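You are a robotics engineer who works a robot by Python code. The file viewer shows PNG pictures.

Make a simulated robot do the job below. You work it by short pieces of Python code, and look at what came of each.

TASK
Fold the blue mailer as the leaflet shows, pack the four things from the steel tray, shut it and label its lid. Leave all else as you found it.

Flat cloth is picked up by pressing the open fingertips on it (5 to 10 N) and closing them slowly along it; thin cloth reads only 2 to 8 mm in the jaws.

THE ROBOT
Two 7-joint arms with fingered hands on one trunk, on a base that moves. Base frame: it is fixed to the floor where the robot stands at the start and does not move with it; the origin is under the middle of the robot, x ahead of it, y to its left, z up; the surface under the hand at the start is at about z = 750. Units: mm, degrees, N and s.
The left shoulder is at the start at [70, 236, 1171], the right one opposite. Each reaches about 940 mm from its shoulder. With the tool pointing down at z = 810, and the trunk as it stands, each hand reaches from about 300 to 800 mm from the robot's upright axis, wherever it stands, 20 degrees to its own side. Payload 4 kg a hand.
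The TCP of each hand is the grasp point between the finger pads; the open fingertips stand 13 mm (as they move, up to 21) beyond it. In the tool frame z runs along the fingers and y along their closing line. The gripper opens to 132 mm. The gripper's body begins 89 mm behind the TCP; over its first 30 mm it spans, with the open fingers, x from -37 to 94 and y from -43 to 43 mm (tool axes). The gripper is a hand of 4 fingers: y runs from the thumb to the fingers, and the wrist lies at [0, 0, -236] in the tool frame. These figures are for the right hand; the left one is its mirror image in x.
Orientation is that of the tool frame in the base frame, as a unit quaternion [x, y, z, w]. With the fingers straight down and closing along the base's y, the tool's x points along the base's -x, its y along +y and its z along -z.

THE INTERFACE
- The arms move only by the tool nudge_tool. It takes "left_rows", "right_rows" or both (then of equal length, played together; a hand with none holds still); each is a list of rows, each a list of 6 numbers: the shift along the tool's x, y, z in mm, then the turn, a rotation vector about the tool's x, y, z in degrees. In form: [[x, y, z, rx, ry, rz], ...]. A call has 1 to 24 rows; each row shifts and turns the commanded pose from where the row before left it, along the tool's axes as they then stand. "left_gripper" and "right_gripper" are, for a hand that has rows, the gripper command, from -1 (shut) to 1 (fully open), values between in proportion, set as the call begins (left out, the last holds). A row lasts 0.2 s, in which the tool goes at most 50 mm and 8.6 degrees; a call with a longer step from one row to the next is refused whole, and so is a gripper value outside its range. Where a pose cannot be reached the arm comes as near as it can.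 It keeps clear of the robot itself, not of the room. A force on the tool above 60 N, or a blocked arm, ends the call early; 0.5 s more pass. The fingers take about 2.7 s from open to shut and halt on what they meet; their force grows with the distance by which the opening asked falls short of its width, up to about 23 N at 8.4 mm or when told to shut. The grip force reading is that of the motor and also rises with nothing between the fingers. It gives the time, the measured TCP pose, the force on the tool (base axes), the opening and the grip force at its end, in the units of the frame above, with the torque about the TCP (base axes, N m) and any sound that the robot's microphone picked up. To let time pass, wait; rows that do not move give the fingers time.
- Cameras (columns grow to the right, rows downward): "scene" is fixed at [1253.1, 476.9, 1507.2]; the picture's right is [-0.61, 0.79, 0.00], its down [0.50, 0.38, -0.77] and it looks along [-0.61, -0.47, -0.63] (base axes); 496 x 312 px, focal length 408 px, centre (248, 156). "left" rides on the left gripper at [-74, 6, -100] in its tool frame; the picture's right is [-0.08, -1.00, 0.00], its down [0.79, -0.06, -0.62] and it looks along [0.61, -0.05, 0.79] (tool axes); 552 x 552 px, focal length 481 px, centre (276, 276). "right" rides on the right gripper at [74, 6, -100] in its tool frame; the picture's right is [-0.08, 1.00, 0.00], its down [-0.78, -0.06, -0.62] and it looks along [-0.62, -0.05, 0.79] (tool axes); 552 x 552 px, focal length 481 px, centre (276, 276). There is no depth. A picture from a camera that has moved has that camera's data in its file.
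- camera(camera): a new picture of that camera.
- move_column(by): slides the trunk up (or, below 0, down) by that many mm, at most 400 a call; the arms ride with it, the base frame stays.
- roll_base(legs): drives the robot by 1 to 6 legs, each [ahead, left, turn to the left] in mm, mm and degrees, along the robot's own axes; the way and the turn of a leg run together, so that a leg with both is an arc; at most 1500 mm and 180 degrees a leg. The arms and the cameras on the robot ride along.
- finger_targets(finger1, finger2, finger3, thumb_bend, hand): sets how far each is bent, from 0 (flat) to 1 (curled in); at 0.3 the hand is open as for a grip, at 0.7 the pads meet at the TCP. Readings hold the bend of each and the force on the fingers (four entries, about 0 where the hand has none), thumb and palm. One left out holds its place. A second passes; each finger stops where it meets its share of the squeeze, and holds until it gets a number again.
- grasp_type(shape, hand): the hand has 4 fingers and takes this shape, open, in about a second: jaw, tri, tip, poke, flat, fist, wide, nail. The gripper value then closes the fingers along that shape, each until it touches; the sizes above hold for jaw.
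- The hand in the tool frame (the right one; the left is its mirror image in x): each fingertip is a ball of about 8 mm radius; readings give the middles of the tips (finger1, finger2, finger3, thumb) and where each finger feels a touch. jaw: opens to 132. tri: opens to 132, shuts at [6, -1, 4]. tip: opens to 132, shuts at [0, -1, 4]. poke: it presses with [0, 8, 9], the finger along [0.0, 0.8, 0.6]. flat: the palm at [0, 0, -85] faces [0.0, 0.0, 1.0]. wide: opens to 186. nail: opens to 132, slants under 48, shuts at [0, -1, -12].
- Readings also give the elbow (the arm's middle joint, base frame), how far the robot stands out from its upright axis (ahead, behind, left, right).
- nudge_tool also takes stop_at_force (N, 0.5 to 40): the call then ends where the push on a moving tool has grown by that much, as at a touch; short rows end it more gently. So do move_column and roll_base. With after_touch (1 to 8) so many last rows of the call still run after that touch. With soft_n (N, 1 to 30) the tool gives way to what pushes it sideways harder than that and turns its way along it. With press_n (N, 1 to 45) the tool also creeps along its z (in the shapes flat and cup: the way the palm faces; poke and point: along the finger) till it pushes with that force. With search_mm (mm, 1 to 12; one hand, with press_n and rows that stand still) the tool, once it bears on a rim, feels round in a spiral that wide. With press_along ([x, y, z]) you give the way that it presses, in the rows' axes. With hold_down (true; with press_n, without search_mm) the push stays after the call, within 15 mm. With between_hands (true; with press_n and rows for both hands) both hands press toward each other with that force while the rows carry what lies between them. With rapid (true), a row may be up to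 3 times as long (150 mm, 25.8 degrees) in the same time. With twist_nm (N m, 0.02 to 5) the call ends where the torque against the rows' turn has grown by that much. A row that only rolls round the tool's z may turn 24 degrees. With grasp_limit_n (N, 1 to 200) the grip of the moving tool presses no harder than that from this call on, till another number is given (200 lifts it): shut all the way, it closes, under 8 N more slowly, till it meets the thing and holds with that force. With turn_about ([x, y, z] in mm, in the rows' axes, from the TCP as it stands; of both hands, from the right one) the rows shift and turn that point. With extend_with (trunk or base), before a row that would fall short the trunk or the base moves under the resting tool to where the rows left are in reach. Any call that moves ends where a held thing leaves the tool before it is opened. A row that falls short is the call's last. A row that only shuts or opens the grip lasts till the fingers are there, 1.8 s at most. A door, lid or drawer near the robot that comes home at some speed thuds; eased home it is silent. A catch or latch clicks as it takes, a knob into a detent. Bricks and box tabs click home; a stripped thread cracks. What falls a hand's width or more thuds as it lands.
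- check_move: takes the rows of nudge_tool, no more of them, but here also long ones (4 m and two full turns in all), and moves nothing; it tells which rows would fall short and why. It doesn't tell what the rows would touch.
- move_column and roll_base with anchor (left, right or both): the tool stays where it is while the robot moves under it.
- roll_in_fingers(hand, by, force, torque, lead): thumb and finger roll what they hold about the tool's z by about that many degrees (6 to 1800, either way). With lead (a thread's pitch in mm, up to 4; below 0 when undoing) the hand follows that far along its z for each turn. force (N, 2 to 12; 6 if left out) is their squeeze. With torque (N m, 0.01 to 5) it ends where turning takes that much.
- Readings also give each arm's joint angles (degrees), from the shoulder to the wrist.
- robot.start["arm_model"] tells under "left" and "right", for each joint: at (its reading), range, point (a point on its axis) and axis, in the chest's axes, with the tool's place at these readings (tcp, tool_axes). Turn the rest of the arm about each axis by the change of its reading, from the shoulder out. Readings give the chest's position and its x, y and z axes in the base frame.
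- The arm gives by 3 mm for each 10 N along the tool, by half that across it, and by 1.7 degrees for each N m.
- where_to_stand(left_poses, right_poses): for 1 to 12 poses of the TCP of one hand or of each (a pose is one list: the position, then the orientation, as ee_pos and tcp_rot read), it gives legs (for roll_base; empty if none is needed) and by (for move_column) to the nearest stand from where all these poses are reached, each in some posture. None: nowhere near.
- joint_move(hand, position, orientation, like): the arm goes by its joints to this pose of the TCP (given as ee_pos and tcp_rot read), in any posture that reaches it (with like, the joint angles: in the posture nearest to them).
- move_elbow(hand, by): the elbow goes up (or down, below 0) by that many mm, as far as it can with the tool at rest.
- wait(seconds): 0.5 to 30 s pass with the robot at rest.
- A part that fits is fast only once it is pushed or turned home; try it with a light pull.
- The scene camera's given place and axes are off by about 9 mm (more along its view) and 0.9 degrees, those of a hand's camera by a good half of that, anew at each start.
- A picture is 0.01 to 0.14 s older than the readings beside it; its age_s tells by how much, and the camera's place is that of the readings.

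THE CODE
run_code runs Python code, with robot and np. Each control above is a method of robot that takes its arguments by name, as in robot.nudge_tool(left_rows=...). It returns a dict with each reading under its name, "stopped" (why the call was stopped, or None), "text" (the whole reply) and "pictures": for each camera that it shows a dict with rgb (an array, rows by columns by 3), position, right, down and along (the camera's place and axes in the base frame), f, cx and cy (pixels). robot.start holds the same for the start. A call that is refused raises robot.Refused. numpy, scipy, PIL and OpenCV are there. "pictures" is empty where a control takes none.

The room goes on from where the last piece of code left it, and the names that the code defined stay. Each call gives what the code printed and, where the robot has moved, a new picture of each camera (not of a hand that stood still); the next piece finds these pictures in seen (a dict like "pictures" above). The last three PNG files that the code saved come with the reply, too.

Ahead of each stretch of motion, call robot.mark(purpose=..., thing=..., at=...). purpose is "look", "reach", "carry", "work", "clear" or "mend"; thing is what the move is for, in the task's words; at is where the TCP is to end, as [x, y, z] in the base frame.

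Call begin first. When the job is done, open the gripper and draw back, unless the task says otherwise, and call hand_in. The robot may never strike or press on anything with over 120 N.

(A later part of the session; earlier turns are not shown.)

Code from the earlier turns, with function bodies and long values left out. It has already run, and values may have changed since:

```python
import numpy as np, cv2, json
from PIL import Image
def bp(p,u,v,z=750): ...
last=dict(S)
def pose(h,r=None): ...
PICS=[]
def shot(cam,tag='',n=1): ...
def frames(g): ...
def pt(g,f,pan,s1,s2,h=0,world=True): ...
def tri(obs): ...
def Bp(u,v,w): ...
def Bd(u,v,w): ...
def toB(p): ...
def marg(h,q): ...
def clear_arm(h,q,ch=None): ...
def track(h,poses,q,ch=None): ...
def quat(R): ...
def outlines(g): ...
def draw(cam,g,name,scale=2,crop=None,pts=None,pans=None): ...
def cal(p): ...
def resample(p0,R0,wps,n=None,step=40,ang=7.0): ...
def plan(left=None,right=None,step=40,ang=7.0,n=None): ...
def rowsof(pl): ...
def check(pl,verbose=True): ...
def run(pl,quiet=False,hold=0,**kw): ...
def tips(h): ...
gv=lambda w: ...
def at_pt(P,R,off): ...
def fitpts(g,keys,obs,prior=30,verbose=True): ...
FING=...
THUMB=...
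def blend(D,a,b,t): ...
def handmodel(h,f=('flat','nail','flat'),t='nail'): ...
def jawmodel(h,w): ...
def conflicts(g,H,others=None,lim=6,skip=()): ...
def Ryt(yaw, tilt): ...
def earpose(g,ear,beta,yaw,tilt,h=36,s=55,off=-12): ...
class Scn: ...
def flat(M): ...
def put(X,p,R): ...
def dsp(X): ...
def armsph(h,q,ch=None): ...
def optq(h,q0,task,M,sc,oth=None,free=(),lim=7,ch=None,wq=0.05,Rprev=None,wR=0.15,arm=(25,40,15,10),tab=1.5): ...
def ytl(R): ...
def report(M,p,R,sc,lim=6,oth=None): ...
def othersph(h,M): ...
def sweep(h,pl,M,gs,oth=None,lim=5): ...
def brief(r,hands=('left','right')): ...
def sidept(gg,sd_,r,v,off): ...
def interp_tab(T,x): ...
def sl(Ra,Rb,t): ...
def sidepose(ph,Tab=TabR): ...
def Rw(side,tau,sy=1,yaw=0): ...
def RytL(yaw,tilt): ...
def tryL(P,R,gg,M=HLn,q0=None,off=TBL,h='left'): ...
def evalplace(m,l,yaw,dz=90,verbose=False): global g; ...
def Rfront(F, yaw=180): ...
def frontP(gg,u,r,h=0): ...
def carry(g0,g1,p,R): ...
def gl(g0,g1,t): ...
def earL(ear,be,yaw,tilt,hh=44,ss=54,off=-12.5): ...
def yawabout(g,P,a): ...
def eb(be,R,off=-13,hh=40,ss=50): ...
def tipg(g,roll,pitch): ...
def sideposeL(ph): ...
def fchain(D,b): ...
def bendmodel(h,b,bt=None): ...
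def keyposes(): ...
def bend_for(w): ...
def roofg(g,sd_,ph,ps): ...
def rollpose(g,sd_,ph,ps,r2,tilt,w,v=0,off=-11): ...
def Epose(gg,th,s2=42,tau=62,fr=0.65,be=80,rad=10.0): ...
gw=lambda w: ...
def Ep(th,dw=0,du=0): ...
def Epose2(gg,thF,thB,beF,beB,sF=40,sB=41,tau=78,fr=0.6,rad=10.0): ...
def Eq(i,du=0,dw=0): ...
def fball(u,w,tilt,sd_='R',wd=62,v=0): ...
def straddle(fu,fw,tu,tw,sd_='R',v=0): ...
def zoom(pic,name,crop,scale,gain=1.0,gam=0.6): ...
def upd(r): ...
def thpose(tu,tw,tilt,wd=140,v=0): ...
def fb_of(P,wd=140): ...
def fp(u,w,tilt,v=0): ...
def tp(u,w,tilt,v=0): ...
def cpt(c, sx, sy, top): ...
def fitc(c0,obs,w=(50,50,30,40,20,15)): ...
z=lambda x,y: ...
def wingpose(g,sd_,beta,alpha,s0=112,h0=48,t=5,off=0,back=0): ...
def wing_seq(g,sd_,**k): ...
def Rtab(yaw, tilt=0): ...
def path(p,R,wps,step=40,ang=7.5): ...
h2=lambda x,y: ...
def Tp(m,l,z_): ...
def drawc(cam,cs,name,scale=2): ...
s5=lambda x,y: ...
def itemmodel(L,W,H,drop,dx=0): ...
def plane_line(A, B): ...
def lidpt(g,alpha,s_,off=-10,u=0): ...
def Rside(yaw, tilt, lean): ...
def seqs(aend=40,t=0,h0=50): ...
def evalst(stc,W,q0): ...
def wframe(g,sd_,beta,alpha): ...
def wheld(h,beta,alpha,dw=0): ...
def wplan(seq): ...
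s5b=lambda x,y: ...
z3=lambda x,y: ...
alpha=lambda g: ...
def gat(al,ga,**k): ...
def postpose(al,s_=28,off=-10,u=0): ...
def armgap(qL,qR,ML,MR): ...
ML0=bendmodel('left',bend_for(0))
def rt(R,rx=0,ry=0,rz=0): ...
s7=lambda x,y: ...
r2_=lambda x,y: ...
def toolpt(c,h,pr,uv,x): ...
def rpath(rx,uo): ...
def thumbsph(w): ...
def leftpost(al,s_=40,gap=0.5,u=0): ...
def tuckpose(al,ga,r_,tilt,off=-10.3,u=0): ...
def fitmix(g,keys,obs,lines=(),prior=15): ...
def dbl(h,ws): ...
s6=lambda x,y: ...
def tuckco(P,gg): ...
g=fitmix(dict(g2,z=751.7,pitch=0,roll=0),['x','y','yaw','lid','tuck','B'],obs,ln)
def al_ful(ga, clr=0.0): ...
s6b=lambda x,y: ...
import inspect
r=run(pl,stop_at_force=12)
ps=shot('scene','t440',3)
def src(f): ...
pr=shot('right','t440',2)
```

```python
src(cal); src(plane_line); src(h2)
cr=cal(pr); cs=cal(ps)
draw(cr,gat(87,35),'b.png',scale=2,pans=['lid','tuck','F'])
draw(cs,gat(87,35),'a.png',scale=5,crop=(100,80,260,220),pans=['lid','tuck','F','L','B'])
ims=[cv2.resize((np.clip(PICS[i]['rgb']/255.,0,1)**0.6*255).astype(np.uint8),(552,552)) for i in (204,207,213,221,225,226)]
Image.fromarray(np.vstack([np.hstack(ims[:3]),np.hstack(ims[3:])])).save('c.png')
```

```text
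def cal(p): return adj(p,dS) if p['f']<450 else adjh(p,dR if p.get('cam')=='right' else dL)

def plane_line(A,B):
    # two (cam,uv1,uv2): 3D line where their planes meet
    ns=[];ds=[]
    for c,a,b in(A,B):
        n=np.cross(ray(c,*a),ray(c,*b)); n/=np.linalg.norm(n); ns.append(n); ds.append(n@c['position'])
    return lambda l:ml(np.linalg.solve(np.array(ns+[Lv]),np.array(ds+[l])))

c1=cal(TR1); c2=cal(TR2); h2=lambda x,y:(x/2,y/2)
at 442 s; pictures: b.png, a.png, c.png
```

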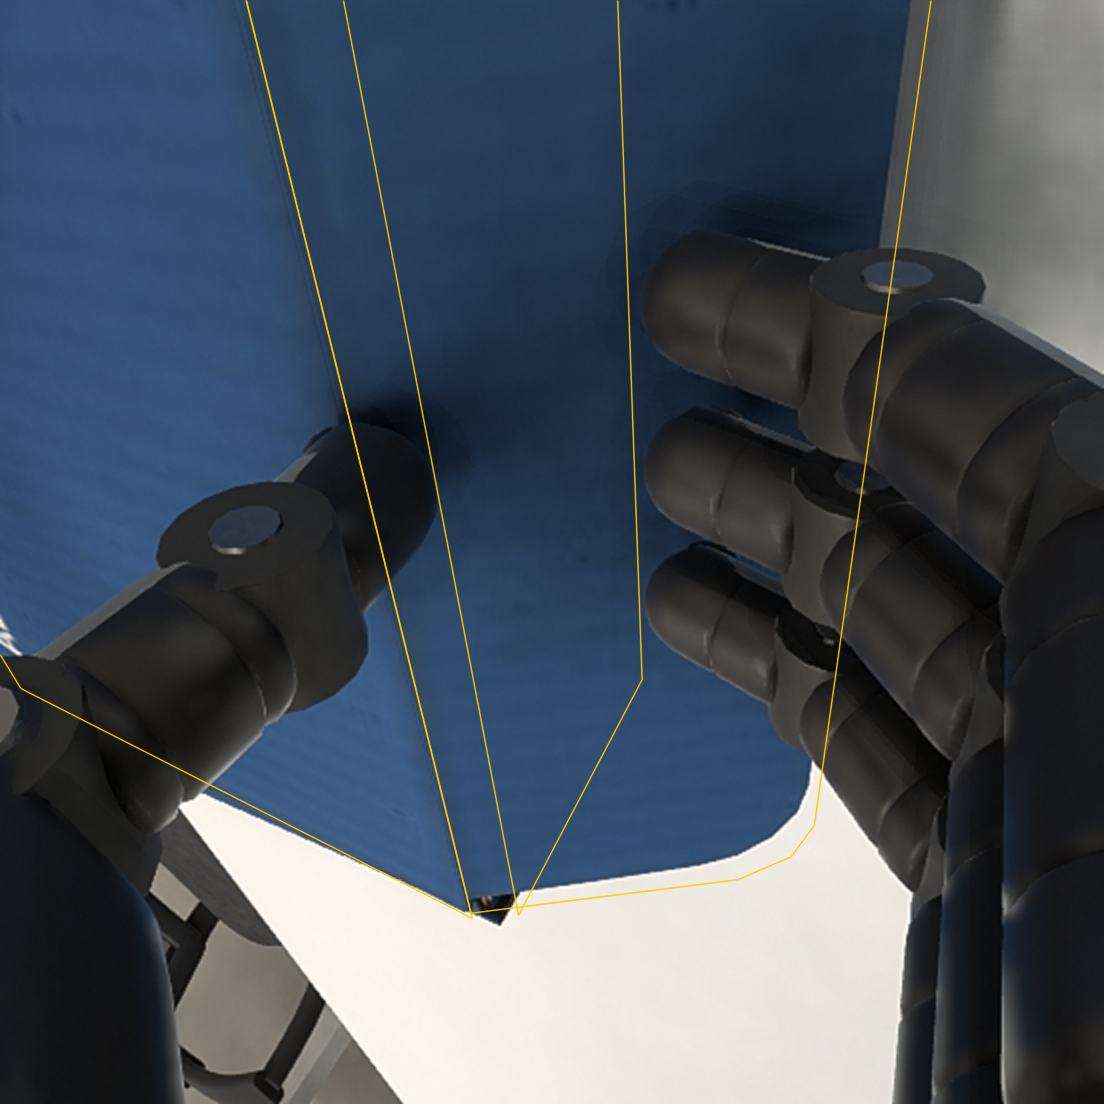

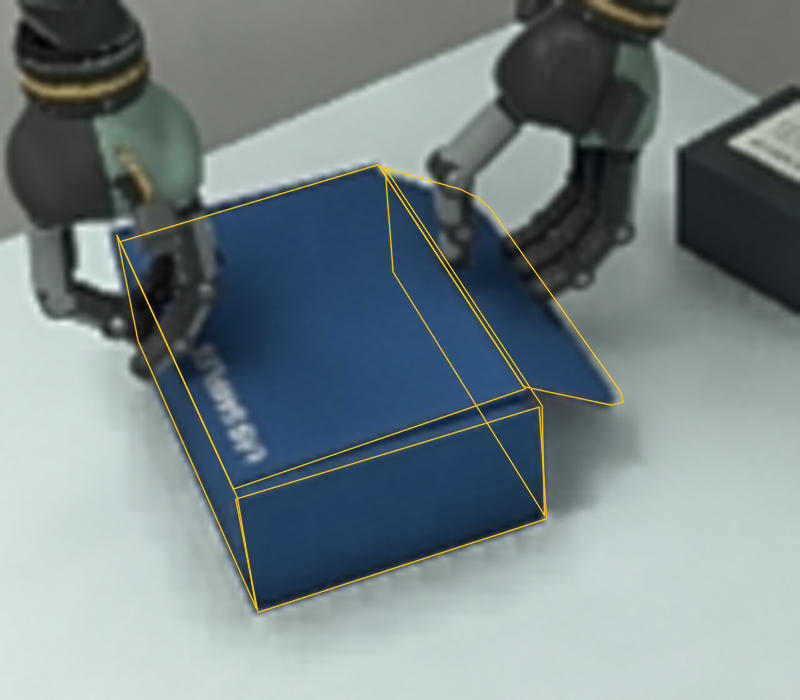

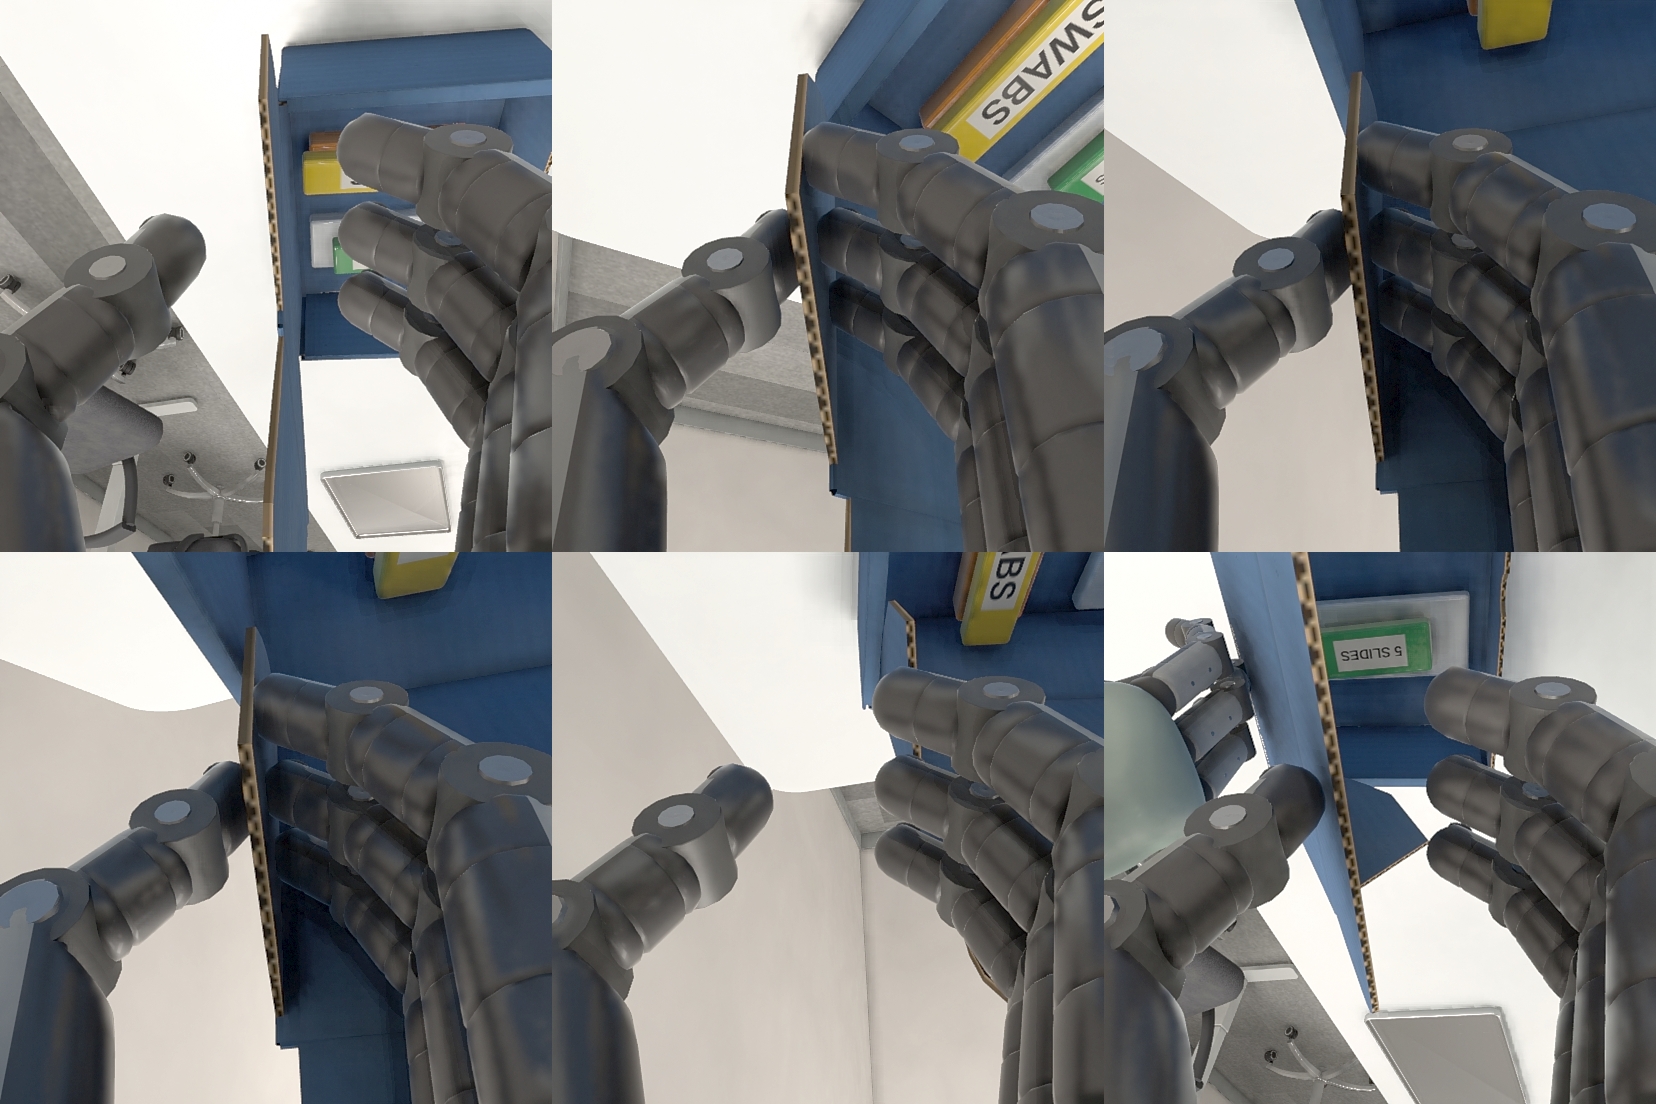

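```python
sc=lambda x,y:(100+x/5,80+y/5)
obs=[(cr,'lid','-al','Ll',h2(467,911)),
     (cs,'lid','-al','Ll',sc(527,388)),(cs,'lid','al','Ll',sc(377,166)),(cs,'lid','-al',0,sc(236,483)),
     (cs,'base','-a','b',sc(258,610)),(cs,'base','-a','-b',sc(543,518)),(cs,'tuck',-108,'Lt-4',sc(613,400))]
lines=[(cr,'tuck','Lt',h2(910,0)),(cr,'tuck','Lt',h2(881,245)),(cr,'tuck','Lt',h2(811,770)),(cr,'lid','Ll',h2(243,0)),(cr,'lid','Ll',h2(335,400)),(cr,'lid','Ll',h2(440,800))]
g3=fitmix(gat(87,38),['x','y','yaw','lid','tuck','Lt'],obs,lines)
g4=fitmix(gat(87,38),['x','y','yaw','lid','tuck'],obs,lines)
for gg in (g3,g4): print(toB(pt(gg,frames(gg),'tuck',0,gg['Lt'])).round(1),toB(pt(gg,frames(gg),'tuck',0,0)).round(1),toB(np.array([gg['x'],gg['y'],gg['z']])).round(1))
print(toB(tips('right')).round(1) if False else [toB(t).round(1) for t in tips('right')])
print({k:v for k,v in last.items() if 'bend' in k or 'touch' in k})
draw(cr,g3,'b.png',scale=2,pans=['lid','tuck'])
```

```text
{'x': (683.9, 1.0), 'y': (-219.1, 1.0), 'yaw': (-26.4, 0.3), 'lid': (85.9, 0.3), 'tuck': (35.4, 2.4), 'Lt': (70.6, 1.2)} rms 0.65 alpha 86.9
{'x': (683.9, 1.1), 'y': (-219.3, 1.0), 'yaw': (-26.4, 0.3), 'lid': (85.9, 0.3), 'tuck': (37.7, 1.5)} rms 0.7 alpha 86.9
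[   2.2 -135.2   46.7] [  2.2 -75.6  84.5] [2.2 0.5 0. ]
[   2.6 -134.8   43.7] [  2.5 -75.5  84.5] [2.4 0.6 0. ]
[array([  22.7, -125.9,   69.4]), array([  -0.8, -125.5,   69. ]), array([ -23. , -125.3,   69.6]), array([ -0.5, -84.2,  90.9])]
{'left_bend': [0.76, 0.68, 0.75, 0.72], 'right_bend': [0.62, 0.62, 0.62, 0.61], 'left_touch': None, 'right_touch': [None, None, None, [-6.5, -29.0, 15.3]]}
at 442 s; pictures: b.png
```

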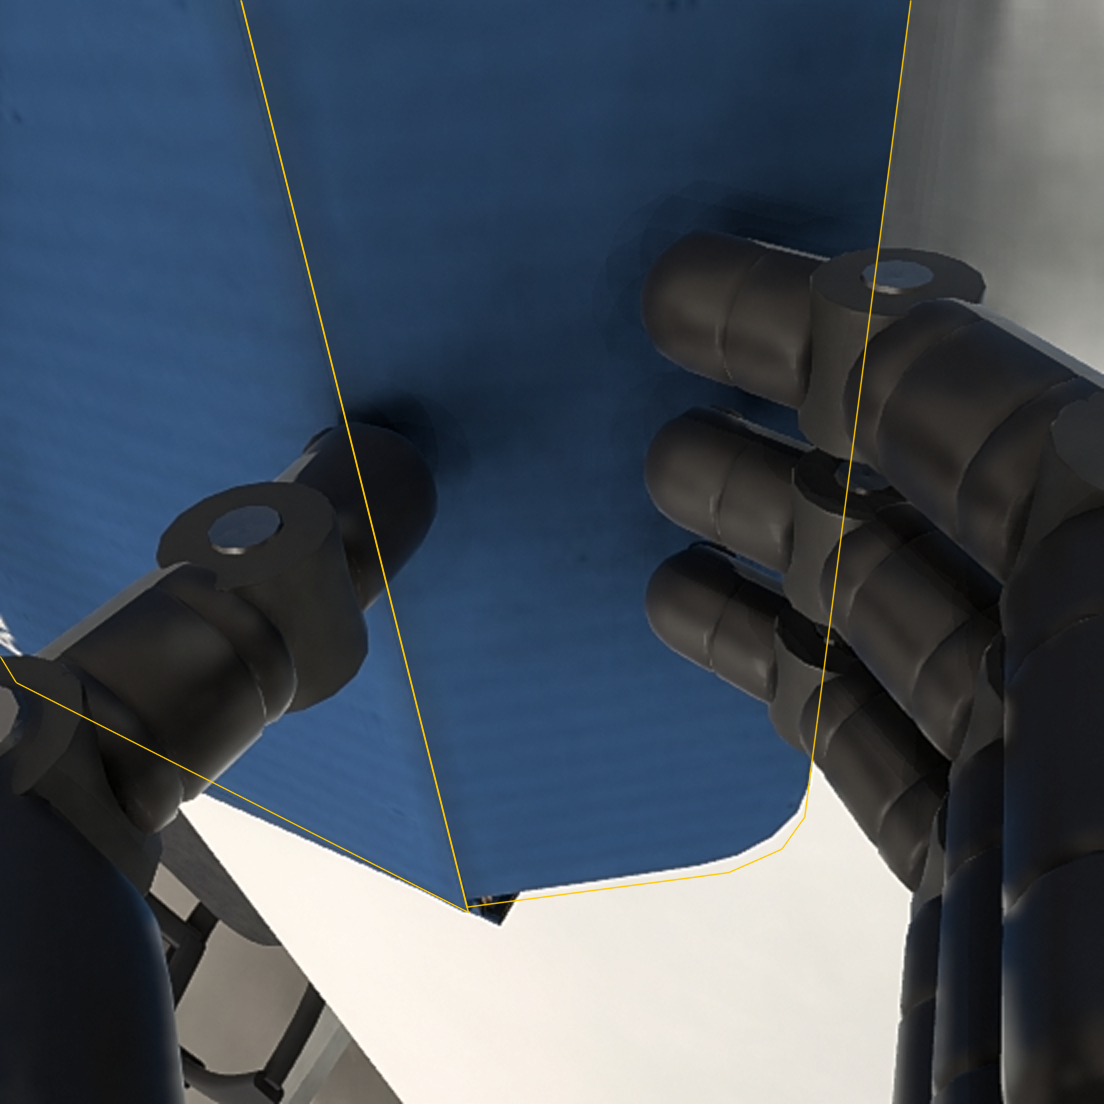

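```python
g.update(x=683.9,y=-219.1,yaw=-26.4,Lt=71.0)
def edge(al,ga,gg=None):
    gg=gat(al,ga); return pt(gg,frames(gg),'tuck',0,gg['Lt'],0)
def padpt(ch,d,r_=9.0):
    # point on the inner side of the distal segment, d above the ball centre (tool frame)
    b=np.array(ch[0],float); k=np.array(ch[1],float); t=(k-b)/np.linalg.norm(k-b); n=np.array([t[1],-t[0]])
    if n[0]>0: n=-n
    p=b+t*d+n*r_; return np.array([0,p[0],p[1]])
ch115=blend(FING,'shut','open',115/132); print(np.round(ch115,1),padpt(ch115,10))
FBk=np.array([0,ch115[0][0],ch115[0][1]]); PP=padpt(ch115,10)
M115=jawmodel('right',115)
w_app=[at_pt(Bp(0,-152,54),Ryt(180,-35),FBk)]
w_in=[at_pt(Bp(0,-150,34),Ryt(180,-35),FBk),at_pt(Bp(0,-144,28),Ryt(180,-35),FBk),at_pt(edge(87,37),Ryt(180,-35),PP)]
w_l1=[at_pt(edge(a,37),Ryt(180,t),PP) for a,t in((81,-33),(75,-31))]
w_l2=[at_pt(edge(a,37),Ryt(180,t),PP) for a,t in((68,-28),(61,-25),(55,-22))]
oth=othersph('left',ML0)
for (p,R),al in zip(w_app+w_in+w_l1+w_l2,(87,87,87,87,81,75,68,61,55)):
    print(al,toB(p).round(),toB(p+R@FBk).round(),report(M115,p,R,Scn(gat(al,37)),8,oth))
check(plan(right=w_app+w_in+w_l1+w_l2,step=20))
```

```text
[[ 65.5   5. ]
 [ 65.3 -17.6]
 [ 56.8 -46.6]
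 [ 30.  -89. ]] [ 0.  56.4 -4.9]
87 [  -0. -101.   96.] [  -0. -152.   54.] {}
87 [  0. -99.  76.] [   0. -150.   34.] {}
87 [  0. -93.  70.] [   0. -144.   28.] {'f1/tuck': 7, 'f2/tuck': 7, 'f3/tuck': 7}
87 [  0. -86.  73.] [   0. -137.   31.] {'f1/tuck': -1, 'f2/tuck': -1, 'f3/tuck': -1}
81 [  0. -87.  94.] [   0. -139.   54.] {'f1/tuck': -1, 'f2/tuck': -1, 'f3/tuck': -1}
75 [ -0. -86. 114.] [  -0. -140.   76.] {'f1/tuck': -1, 'f2/tuck': -1, 'f3/tuck': -1}
68 [  0. -82. 138.] [   0. -137.  103.] {'f1/tuck': -1, 'f2/tuck': -1, 'f3/tuck': -1}
61 [  0. -74. 161.] [   0. -131.  128.] {'f1/tuck': -1, 'f2/tuck': -1, 'f3/tuck': -1}
55 [  0. -65. 179.] [   0. -124.  150.] {'f1/tuck': -1, 'f2/tuck': -1, 'f3/tuck': -1}
n 9 | every row is in reach
   right err 0.0 q [ 113.   11. -120.  125.  -63.  -17.   17.] clear wall/stand/disp/table [212. 194.  92. 106.]
at 444 s; pictures: scene
```

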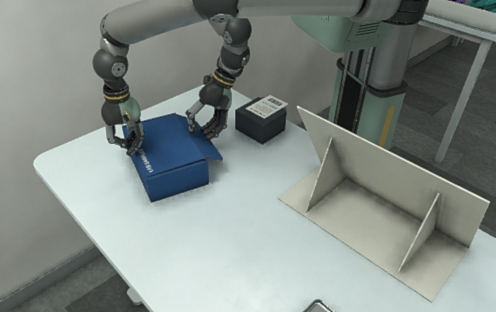

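```python
robot.mark(purpose='mend',thing='lid of the blue mailer (raise it by the tuck flap)',at=w_l2[-1][0].round().tolist())
p0,R0=pose('right')
a=resample(p0,R0,w_app,9,40,7); b=resample(*w_app[-1],w_in+w_l1,None,9,7)
r=run({'right':list(a)+list(b)},hold=2,right_gripper=gv(115),stop_at_force=12)
brief(r,('left',)); print([toB(t).round(1) for t in tips('right')],r['right_touch'])
ps=shot('scene','lift1',2); zoom(ps,'a.png',(100,60,260,220),5,1.3,0.7)
```

```text
Traceback (most recent call last):
  File "code231", line 4, in <module>
    r=run({'right':list(a)+list(b)},hold=2,right_gripper=gv(115),stop_at_force=12)
                           ~~~~^^^
TypeError: 'int' object is not iterable
at 444 s; pictures: none, as the robot has not moved
```

```python
def rs(p,R,wps,step=40,ang=7.0,n=None):
    n=n or resample(p,R,wps,None,step,ang); return list(resample(p,R,wps,n,step,ang))
a=rs(p0,R0,w_app,n=9); b=rs(*w_app[-1],w_in+w_l1,9)
print(len(a),len(b))
r=run({'right':a+b},hold=2,right_gripper=gv(115),stop_at_force=12)
brief(r,('left',)); print([toB(t).round(1) for t in tips('right')],r['right_touch'])
ps=shot('scene','lift1',2); zoom(ps,'a.png',(100,60,260,220),5,1.3,0.7)
```

```text
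9 9
t=447.3 stopped=stopped in row 5 (right hand): the force on the tool changed by as much as was asked; the commanded pose now lies on the row's line, as far along as the tool got
 R B=[  -2.8 -109.3   87.1] F=[0.5 0.  0. ] w=100.7 ff=[0.0, 0.0, 0.0, 0.0, 0.0, 0.0] q=[98, 0, -128, 126, -70, -41, 33]
  | right joints allow a turn about the tool's z of: [140.0, -200.0]
  | stopped in row 5 (right hand): the force on the tool changed by as much as was asked; the commanded pose now lies on the row's line, as far along as the tool got
t=447.3 stopped=stopped in row 5 (right hand): the force on the tool changed by as much as was asked; the commanded pose now lies on the row's line, as far along as the tool got
 L B=[-4.  89.9 96.9] F=[-1.6  0.9 18.9] w=0.0 ff=[0.0, 0.1, 0.0, 0.1, 0.1, 0.0] q=[95, -9, -128, 55, -59, 25, -17]
  | right joints allow a turn about the tool's z of: [140.0, -200.0]
  | stopped in row 5 (right hand): the force on the tool changed by as much as was asked; the commanded pose now lies on the row's line, as far along as the tool got
Traceback (most recent call last):
  File "code232", line 6, in <module>
    brief(r,('left',)); print([toB(t).round(1) for t in tips('right')],r['right_touch'])
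                                                                       ~^^^^^^^^^^^^^^^
KeyError: 'right_touch'
at 447 s; pictures: scene, right
```

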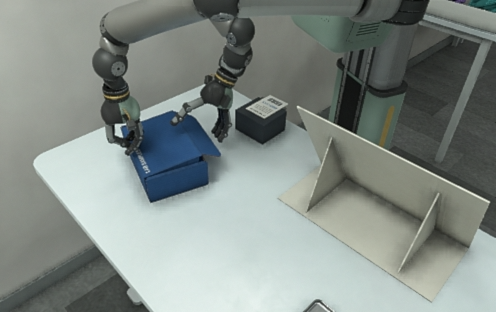

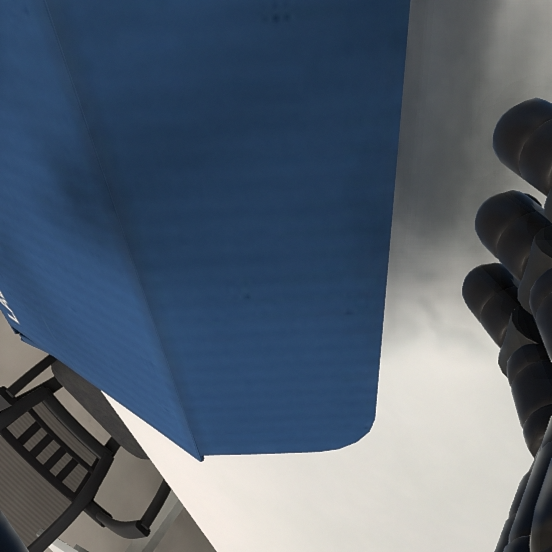

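```python
ps=shot('scene','lift1',3); pr=shot('right','lift1',2); pl_=shot('left','lift1',1)
cs=cal(ps); cr=cal(pr)
draw(cs,gat(80,37),'a.png',scale=5,crop=(100,80,260,220),pans=['lid','tuck','F','L','B'])
zoom(ps,'b.png',(100,80,260,220),5,1.3,0.7)
Image.fromarray(pl_['rgb']).save('c.png')
print([toB(t).round(1) for t in tips('right')]); print([toB(t).round(1) for t in tips('left')])
print(r['text'][-1500:])
```

```text
[array([  20.2, -157.4,   52.9]), array([  -3. , -157.6,   53. ]), array([ -25.5, -158.9,   53. ]), array([ -2.7, -39.2, 131.1])]
[array([-26.7,  95.3,  95.6]), array([-3.6, 80.4, 89.7]), array([19.2, 93.9, 95.4]), array([-4. , 87.1, 97.2])]
55.5, 848.6]
left_tcp_rot: [-0.526, 0.851, -0.001, 0.003]
left_contact_force: [1.5, 1.0, 18.9]
left_still pressing with: 11
left_wrist_torque: [0.07, 0.15, 0.05]
left_grip_width: 0.0
left_grasp_force: 23.4
left_shape: wide
left_bend: [0.76, 0.68, 0.76, 0.74]
left_finger forces: [0.0, 0.1, 0.0, 0.1, 0.1, 0.0]
left_fingertips: [[-22.7, -5.3, 1.4], [0.4, 9.5, 7.2], [23.2, -4.1, 1.4], [0.0, 2.8, -0.3]]
left_joint angles: [95.3, -9.2, -128.1, 55.3, -59.2, 25.2, -16.8]
left_elbow: [682.3, 2.3, 1272.3]
right_ee_pos: [587.2, -168.0, 838.8]
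right_tcp_rot: [-0.51, 0.821, -0.217, 0.138]
right_contact_force: [-0.2, -0.5, 0.0]
right_wrist_torque: [-0.01, 0.01, -0.03]
right_grip_width: 100.7
right_grasp_force: 0.1
right_shape: jaw
right_bend: [0.39, 0.39, 0.39, 0.38]
right_finger forces: [0.0, 0.0, 0.0, 0.0, 0.0, 0.0]
right_fingertips: [[23.0, 58.7, 5.6], [-0.2, 58.8, 5.6], [-22.7, 59.9, 5.1], [0.1, -82.7, -3.3]]
right_joint angles: [97.6, 0.2, -128.1, 126.0, -69.6, -41.1, 32.6]
right_elbow: [506.4, -319.4, 1287.4]
right joints allow a turn about the tool's z of: [140.0, -200.0]
trunk travel left (down, up): [-739.0, 201.0]
robot x, y, heading: [249.0, 71.0, -29.8]
stands out: [663.0, 288.0, 302.0, 306.0]
chest position: [250.2, 68.7, 1260.1]
chest axes: [[0.8681, -0.4964, -0.0022], [0.4964, 0.8681, -0.0001], [0.002, -0.001, 1.0]]
stopped in row 5 (right hand): the force on the tool changed by as much as was asked; the commanded pose now lies on the row's line, as far along as the tool got
at 450 s; pictures: a.png, b.png, c.png
```

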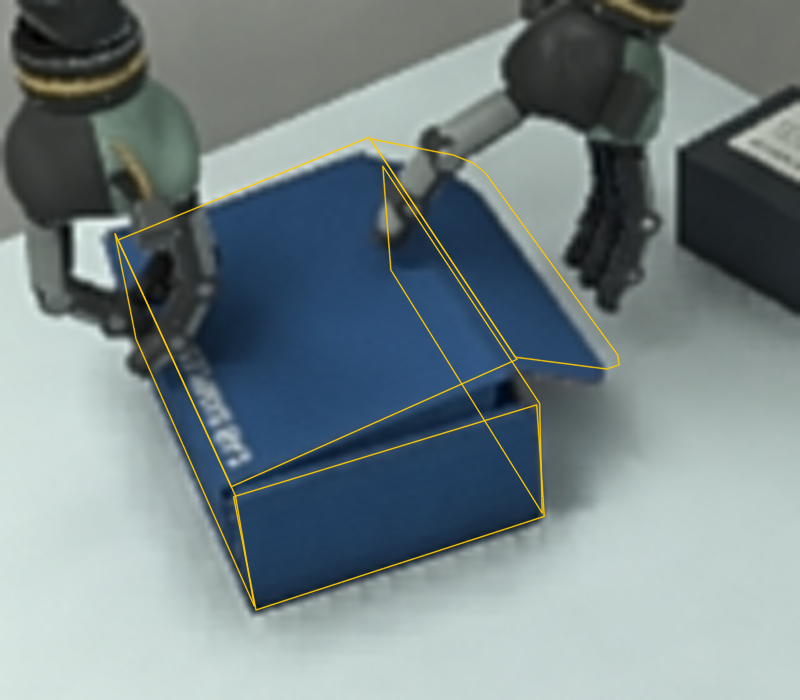

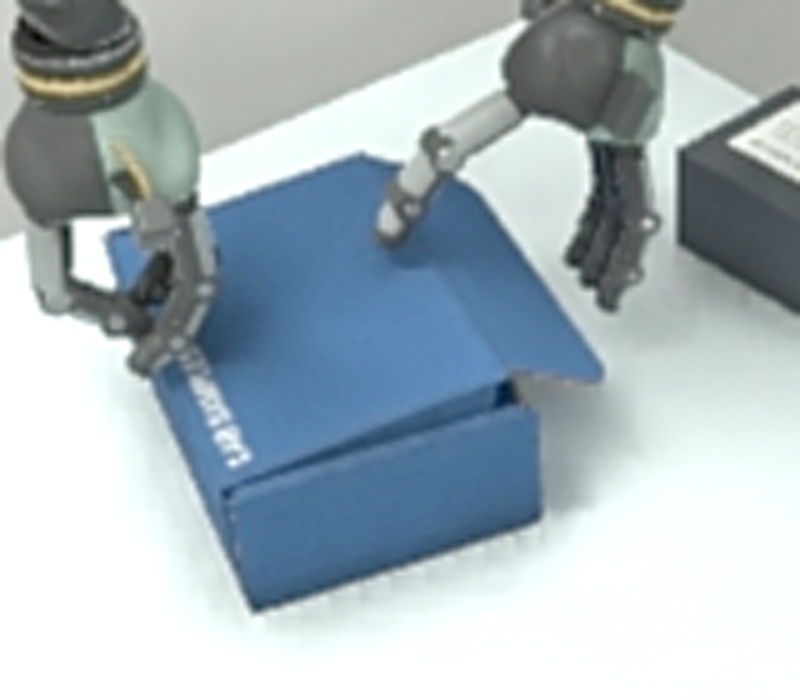

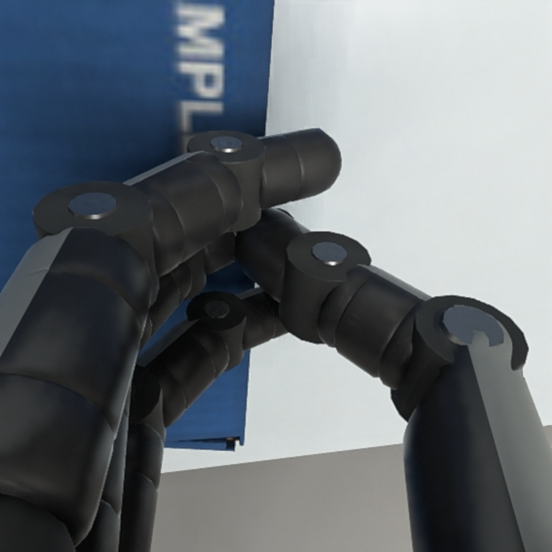

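```python
cl=cal(pl_)
obs=[(cr,'lid','-al','Ll',(201,457)),(cr,'lid','-al',0,(18,333)),
     (cs,'lid','-al','Ll',sc(514,373)),(cs,'lid','al','Ll',sc(362,153)),(cs,'lid','-al',0,sc(232,486)),(cs,'B','-af','H',sc(226,494)),(cs,'B','af','H',sc(107,235)),
     (cs,'base','-a','b',sc(255,611)),(cs,'base','-a','-b',sc(543,518)),(cs,'tuck',-108,'Lt-4',sc(603,378)),(cs,'L','b-2','Hs',sc(238,507)),(cs,'L','-b+2','Hs',sc(538,408))]
lines=[(cr,'tuck','Lt',(411,0)),(cr,'tuck','Lt',(393,230)),(cr,'tuck','Lt',(376,410)),(cr,'lid','Ll',(43,0)),(cr,'lid','Ll',(135,270)),(cr,'lid','Ll',(190,420)),
       (cl,'B','H',(274,5)),(cl,'B','H',(267,125)),(cl,'B','H',(245,440))]
g3=fitmix(gat(82,37),['x','y','yaw','lid','tuck','B'],obs,lines)
f3=frames(g3)
print('edge',toB(pt(g3,f3,'tuck',0,71)).round(1),'crease',toB(pt(g3,f3,'tuck',0,0)).round(1),'hinge',toB(pt(g3,f3,'lid',0,0)).round(1),'ctr',toB(np.array([g3['x'],g3['y'],g3['z']])).round(1))
draw(cr,g3,'b.png',scale=2,pans=['lid','tuck','F','L']); draw(cs,g3,'a.png',scale=5,crop=(100,80,260,220),pans=['lid','tuck','F','L','B'])
draw(cl,g3,'c.png',scale=2,pans=['lid','B','R','R1'])
r=upd(robot.wait(seconds=0.5)) if False else None
print(last['right_fingertips'],last['left_contact_force'])
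```

```text
{'x': (685.7, 1.3), 'y': (-217.5, 1.2), 'yaw': (-26.3, 0.2), 'lid': (85.3, 1.0), 'tuck': (34.7, 1.8), 'B': (86.4, 0.9)} rms 1.46 alpha 81.7
edge [  -1.9 -131.3   66.8] crease [ -2.1 -67.7  98.4] hinge [-2.4 85.1 76.1] ctr [-2.2  0.9  0. ]
[[23.0, 58.7, 5.6], [-0.2, 58.8, 5.6], [-22.7, 59.9, 5.1], [0.1, -82.7, -3.3]] [1.5, 1.0, 18.9]
at 450 s; pictures: b.png, a.png, c.png
```

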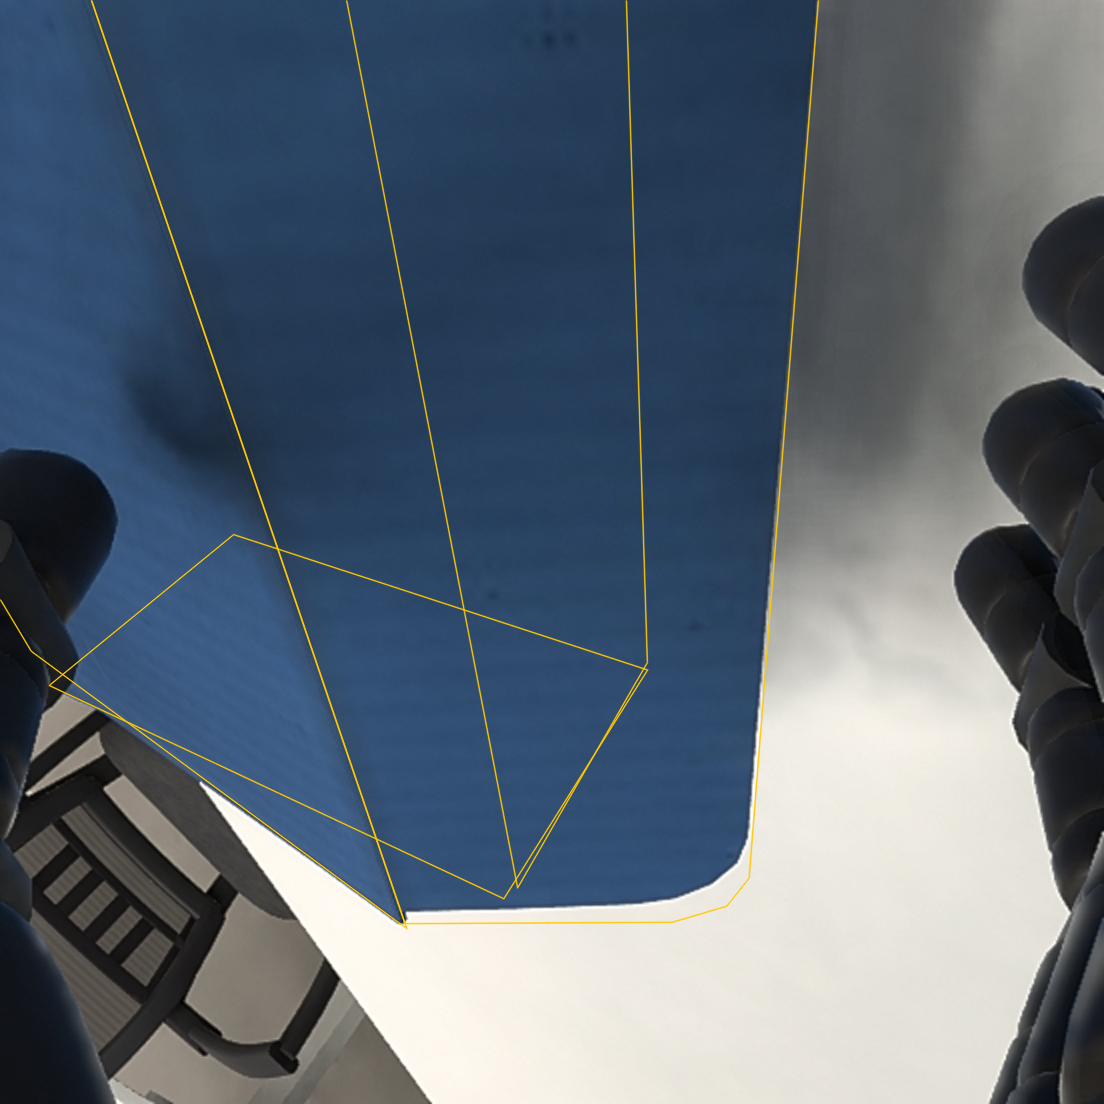

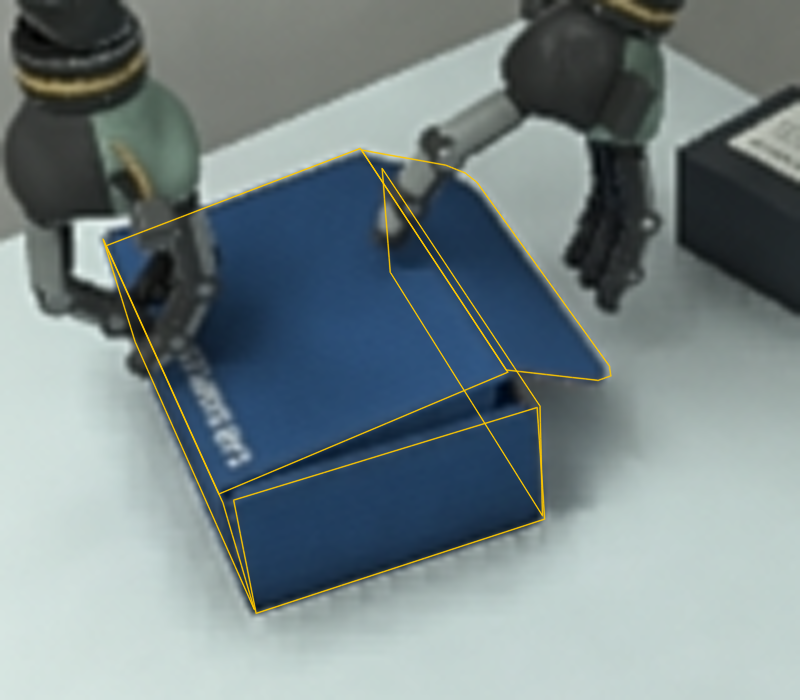

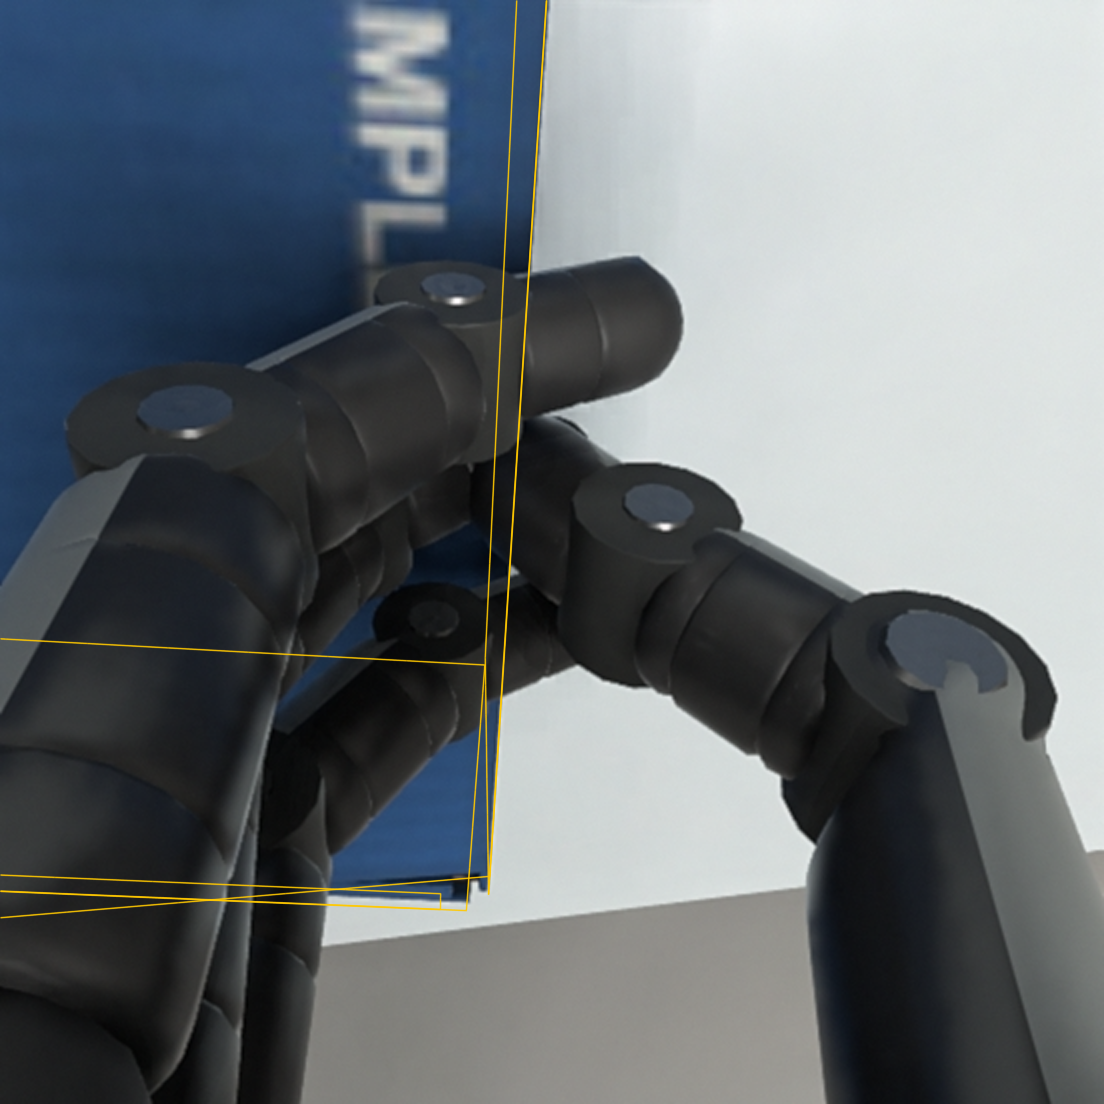

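```python
r=robot.camera(camera='scene')
print({k:r.get(k) for k in ('left_contact_force','left_ee_pos','right_fingertips','left_fingertips','left_still pressing with','right_bend','clock')})
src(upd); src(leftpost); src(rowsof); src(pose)
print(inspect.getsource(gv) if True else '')
```

```text
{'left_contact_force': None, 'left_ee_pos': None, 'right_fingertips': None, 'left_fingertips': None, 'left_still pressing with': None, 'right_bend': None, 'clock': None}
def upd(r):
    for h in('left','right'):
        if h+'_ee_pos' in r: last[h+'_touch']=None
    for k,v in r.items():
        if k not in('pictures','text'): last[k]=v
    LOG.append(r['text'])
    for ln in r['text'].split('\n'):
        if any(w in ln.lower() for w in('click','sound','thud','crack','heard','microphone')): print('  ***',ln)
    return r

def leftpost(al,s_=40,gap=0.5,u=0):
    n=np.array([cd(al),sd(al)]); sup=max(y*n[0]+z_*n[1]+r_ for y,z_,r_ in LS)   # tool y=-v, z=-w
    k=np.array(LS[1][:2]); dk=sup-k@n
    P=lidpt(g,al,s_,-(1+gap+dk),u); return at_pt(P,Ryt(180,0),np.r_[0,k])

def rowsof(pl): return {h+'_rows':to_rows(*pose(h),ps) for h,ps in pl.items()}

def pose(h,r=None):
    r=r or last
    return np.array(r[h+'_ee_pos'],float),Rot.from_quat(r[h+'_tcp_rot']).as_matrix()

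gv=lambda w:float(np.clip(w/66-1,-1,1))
at 452 s; pictures: none, as the robot has not moved
```

```python
g.update(x=685.2,y=-217.9,yaw=-26.35,B=86.6)
gg=gat(82,35); print('hinge',pt(gg,frames(gg),'lid',0,0,0,world=False).round(1),'edge',toB(edge(82,35)).round(1))
pL,RL=pose('left'); NC=np.array([0,13.7,19.1]); print('nail',toB(pL+RL@NC).round(1))
qL=np.array(last['left_joint angles'])
for t in (0,5,10,15,20):
    P=at_pt(Bp(0,82.5,78),Ryt(180,t),NC); Qs,E,C=track('left',path(pL,RL,[P]),qL); print(t,E.max().round(1),Qs[-1].round(),round(marg('left',Qs[-1])),C.min(0).round())
```

```text
hinge [ 0.  84.  76.1] edge [  -0.  -132.2   65.4]
nail [-2.4 75.7 77.7]
0 0.0 [  94.  -11. -129.   50.  -60.   27.  -20.] 12 [381. 175. 330. 149.]
5 0.1 [  91.  -17. -135.   37.  -62.   40.  -25.] 6 [375. 166. 339. 147.]
10 4.7 [  86.  -22. -146.   23.  -63.   55.  -30.] 0 [373. 150. 336. 145.]
15 18.4 [  85.  -22. -146.   20.  -65.   58.  -32.] 0 [373. 145. 334. 145.]
20 35.5 [  90.  -18. -146.   32.  -54.   62.  -21.] 0 [375. 147. 336. 144.]
at 452 s; pictures: none, as the robot has not moved
```

```python
robot.mark(purpose='mend',thing='hinge of the blue mailer (hold it) and tuck flap',at=Bp(0,-90,90).round().tolist())
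w_pre=[at_pt(Bp(0,-153,50),Ryt(180,-34),FBk),at_pt(Bp(0,-146,46),Ryt(180,-34),FBk)]
R_=rs(*pose('right'),w_pre,n=4)
d=lambda v: (RL.T@Bd(*v)).round(2).tolist()+[0,0,0]
rows=rowsof({'right':R_})
rows['left_rows']=[d((0,0,6)),d((1,2,3)),d((1,5,0)),d((0,0,-1))]
r=upd(robot.nudge_tool(**rows,right_gripper=gv(115))); brief(r)
pL,RL=pose('left'); print('nail',toB(pL+RL@NC).round(1))
r=upd(robot.nudge_tool(left_rows=[[0.]*6]*3,press_n=12,hold_down=True)); brief(r,('left',))
pL,RL=pose('left'); print('nail',toB(pL+RL@NC).round(1),[toB(t).round(1) for t in tips('left')])
print([toB(t).round(1) for t in tips('right')])
ps=shot('scene','lift2',3); pr=shot('right','lift2',2); cs=cal(ps); cr=cal(pr)
draw(cs,gat(82,35),'a.png',scale=5,crop=(100,80,260,220),pans=['lid','tuck','F','L','B']); draw(cr,gat(82,35),'b.png',scale=2,pans=['lid','tuck'])
```

```text
t=453.2 stopped=None
 L B=[ 3.1 93.7 98.7] F=[ 0.6 -0.1 -0.2] w=0.0 ff=[0.0, 0.1, 0.1, 0.0, 0.0, 0.0] q=[96, -10, -127, 54, -61, 26, -19]
 R B=[  1.5 -94.5  86.7] F=[ 0.6 -0.1  0.3] w=117.1 ff=[0.0, 0.0, 0.1, 0.0, 0.0, 0.0] q=[98, -2, -129, 125, -72, -43, 36]
  | left joints allow a turn about the tool's z of: [170.0, -210.0]
  | right joints allow a turn about the tool's z of: [140.0, -160.0]
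nail [ 3.  79.9 79.7]
t=454.4 stopped=None
 L B=[ 2.6 97.8 91.9] F=[1.  2.3 9.5] w=0.0 ff=[0.1, 0.0, 0.0, 0.0, 0.1, 0.0] q=[94, -10, -128, 52, -61, 26, -19]
  | left_mean force: [1.13, -0.43, 5.87]
  | right_mean force: [0.14, 0.08, 0.21]
  | left joints allow a turn about the tool's z of: [170.0, -210.0]
nail [ 2.5 84.1 72.8] [array([-20.2, 102. ,  89.6]), array([ 2.3, 87.1, 83.6]), array([25.7, 99.5, 89.6]), array([ 2.1, 94.2, 93.5])]
[array([  24.2, -146.2,   45.4]), array([   1.2, -145. ,   46. ]), array([ -20.9, -146.1,   46.3]), array([  1. , -35.8, 119.9])]
at 455 s; pictures: scene, right, left, a.png, b.png
```

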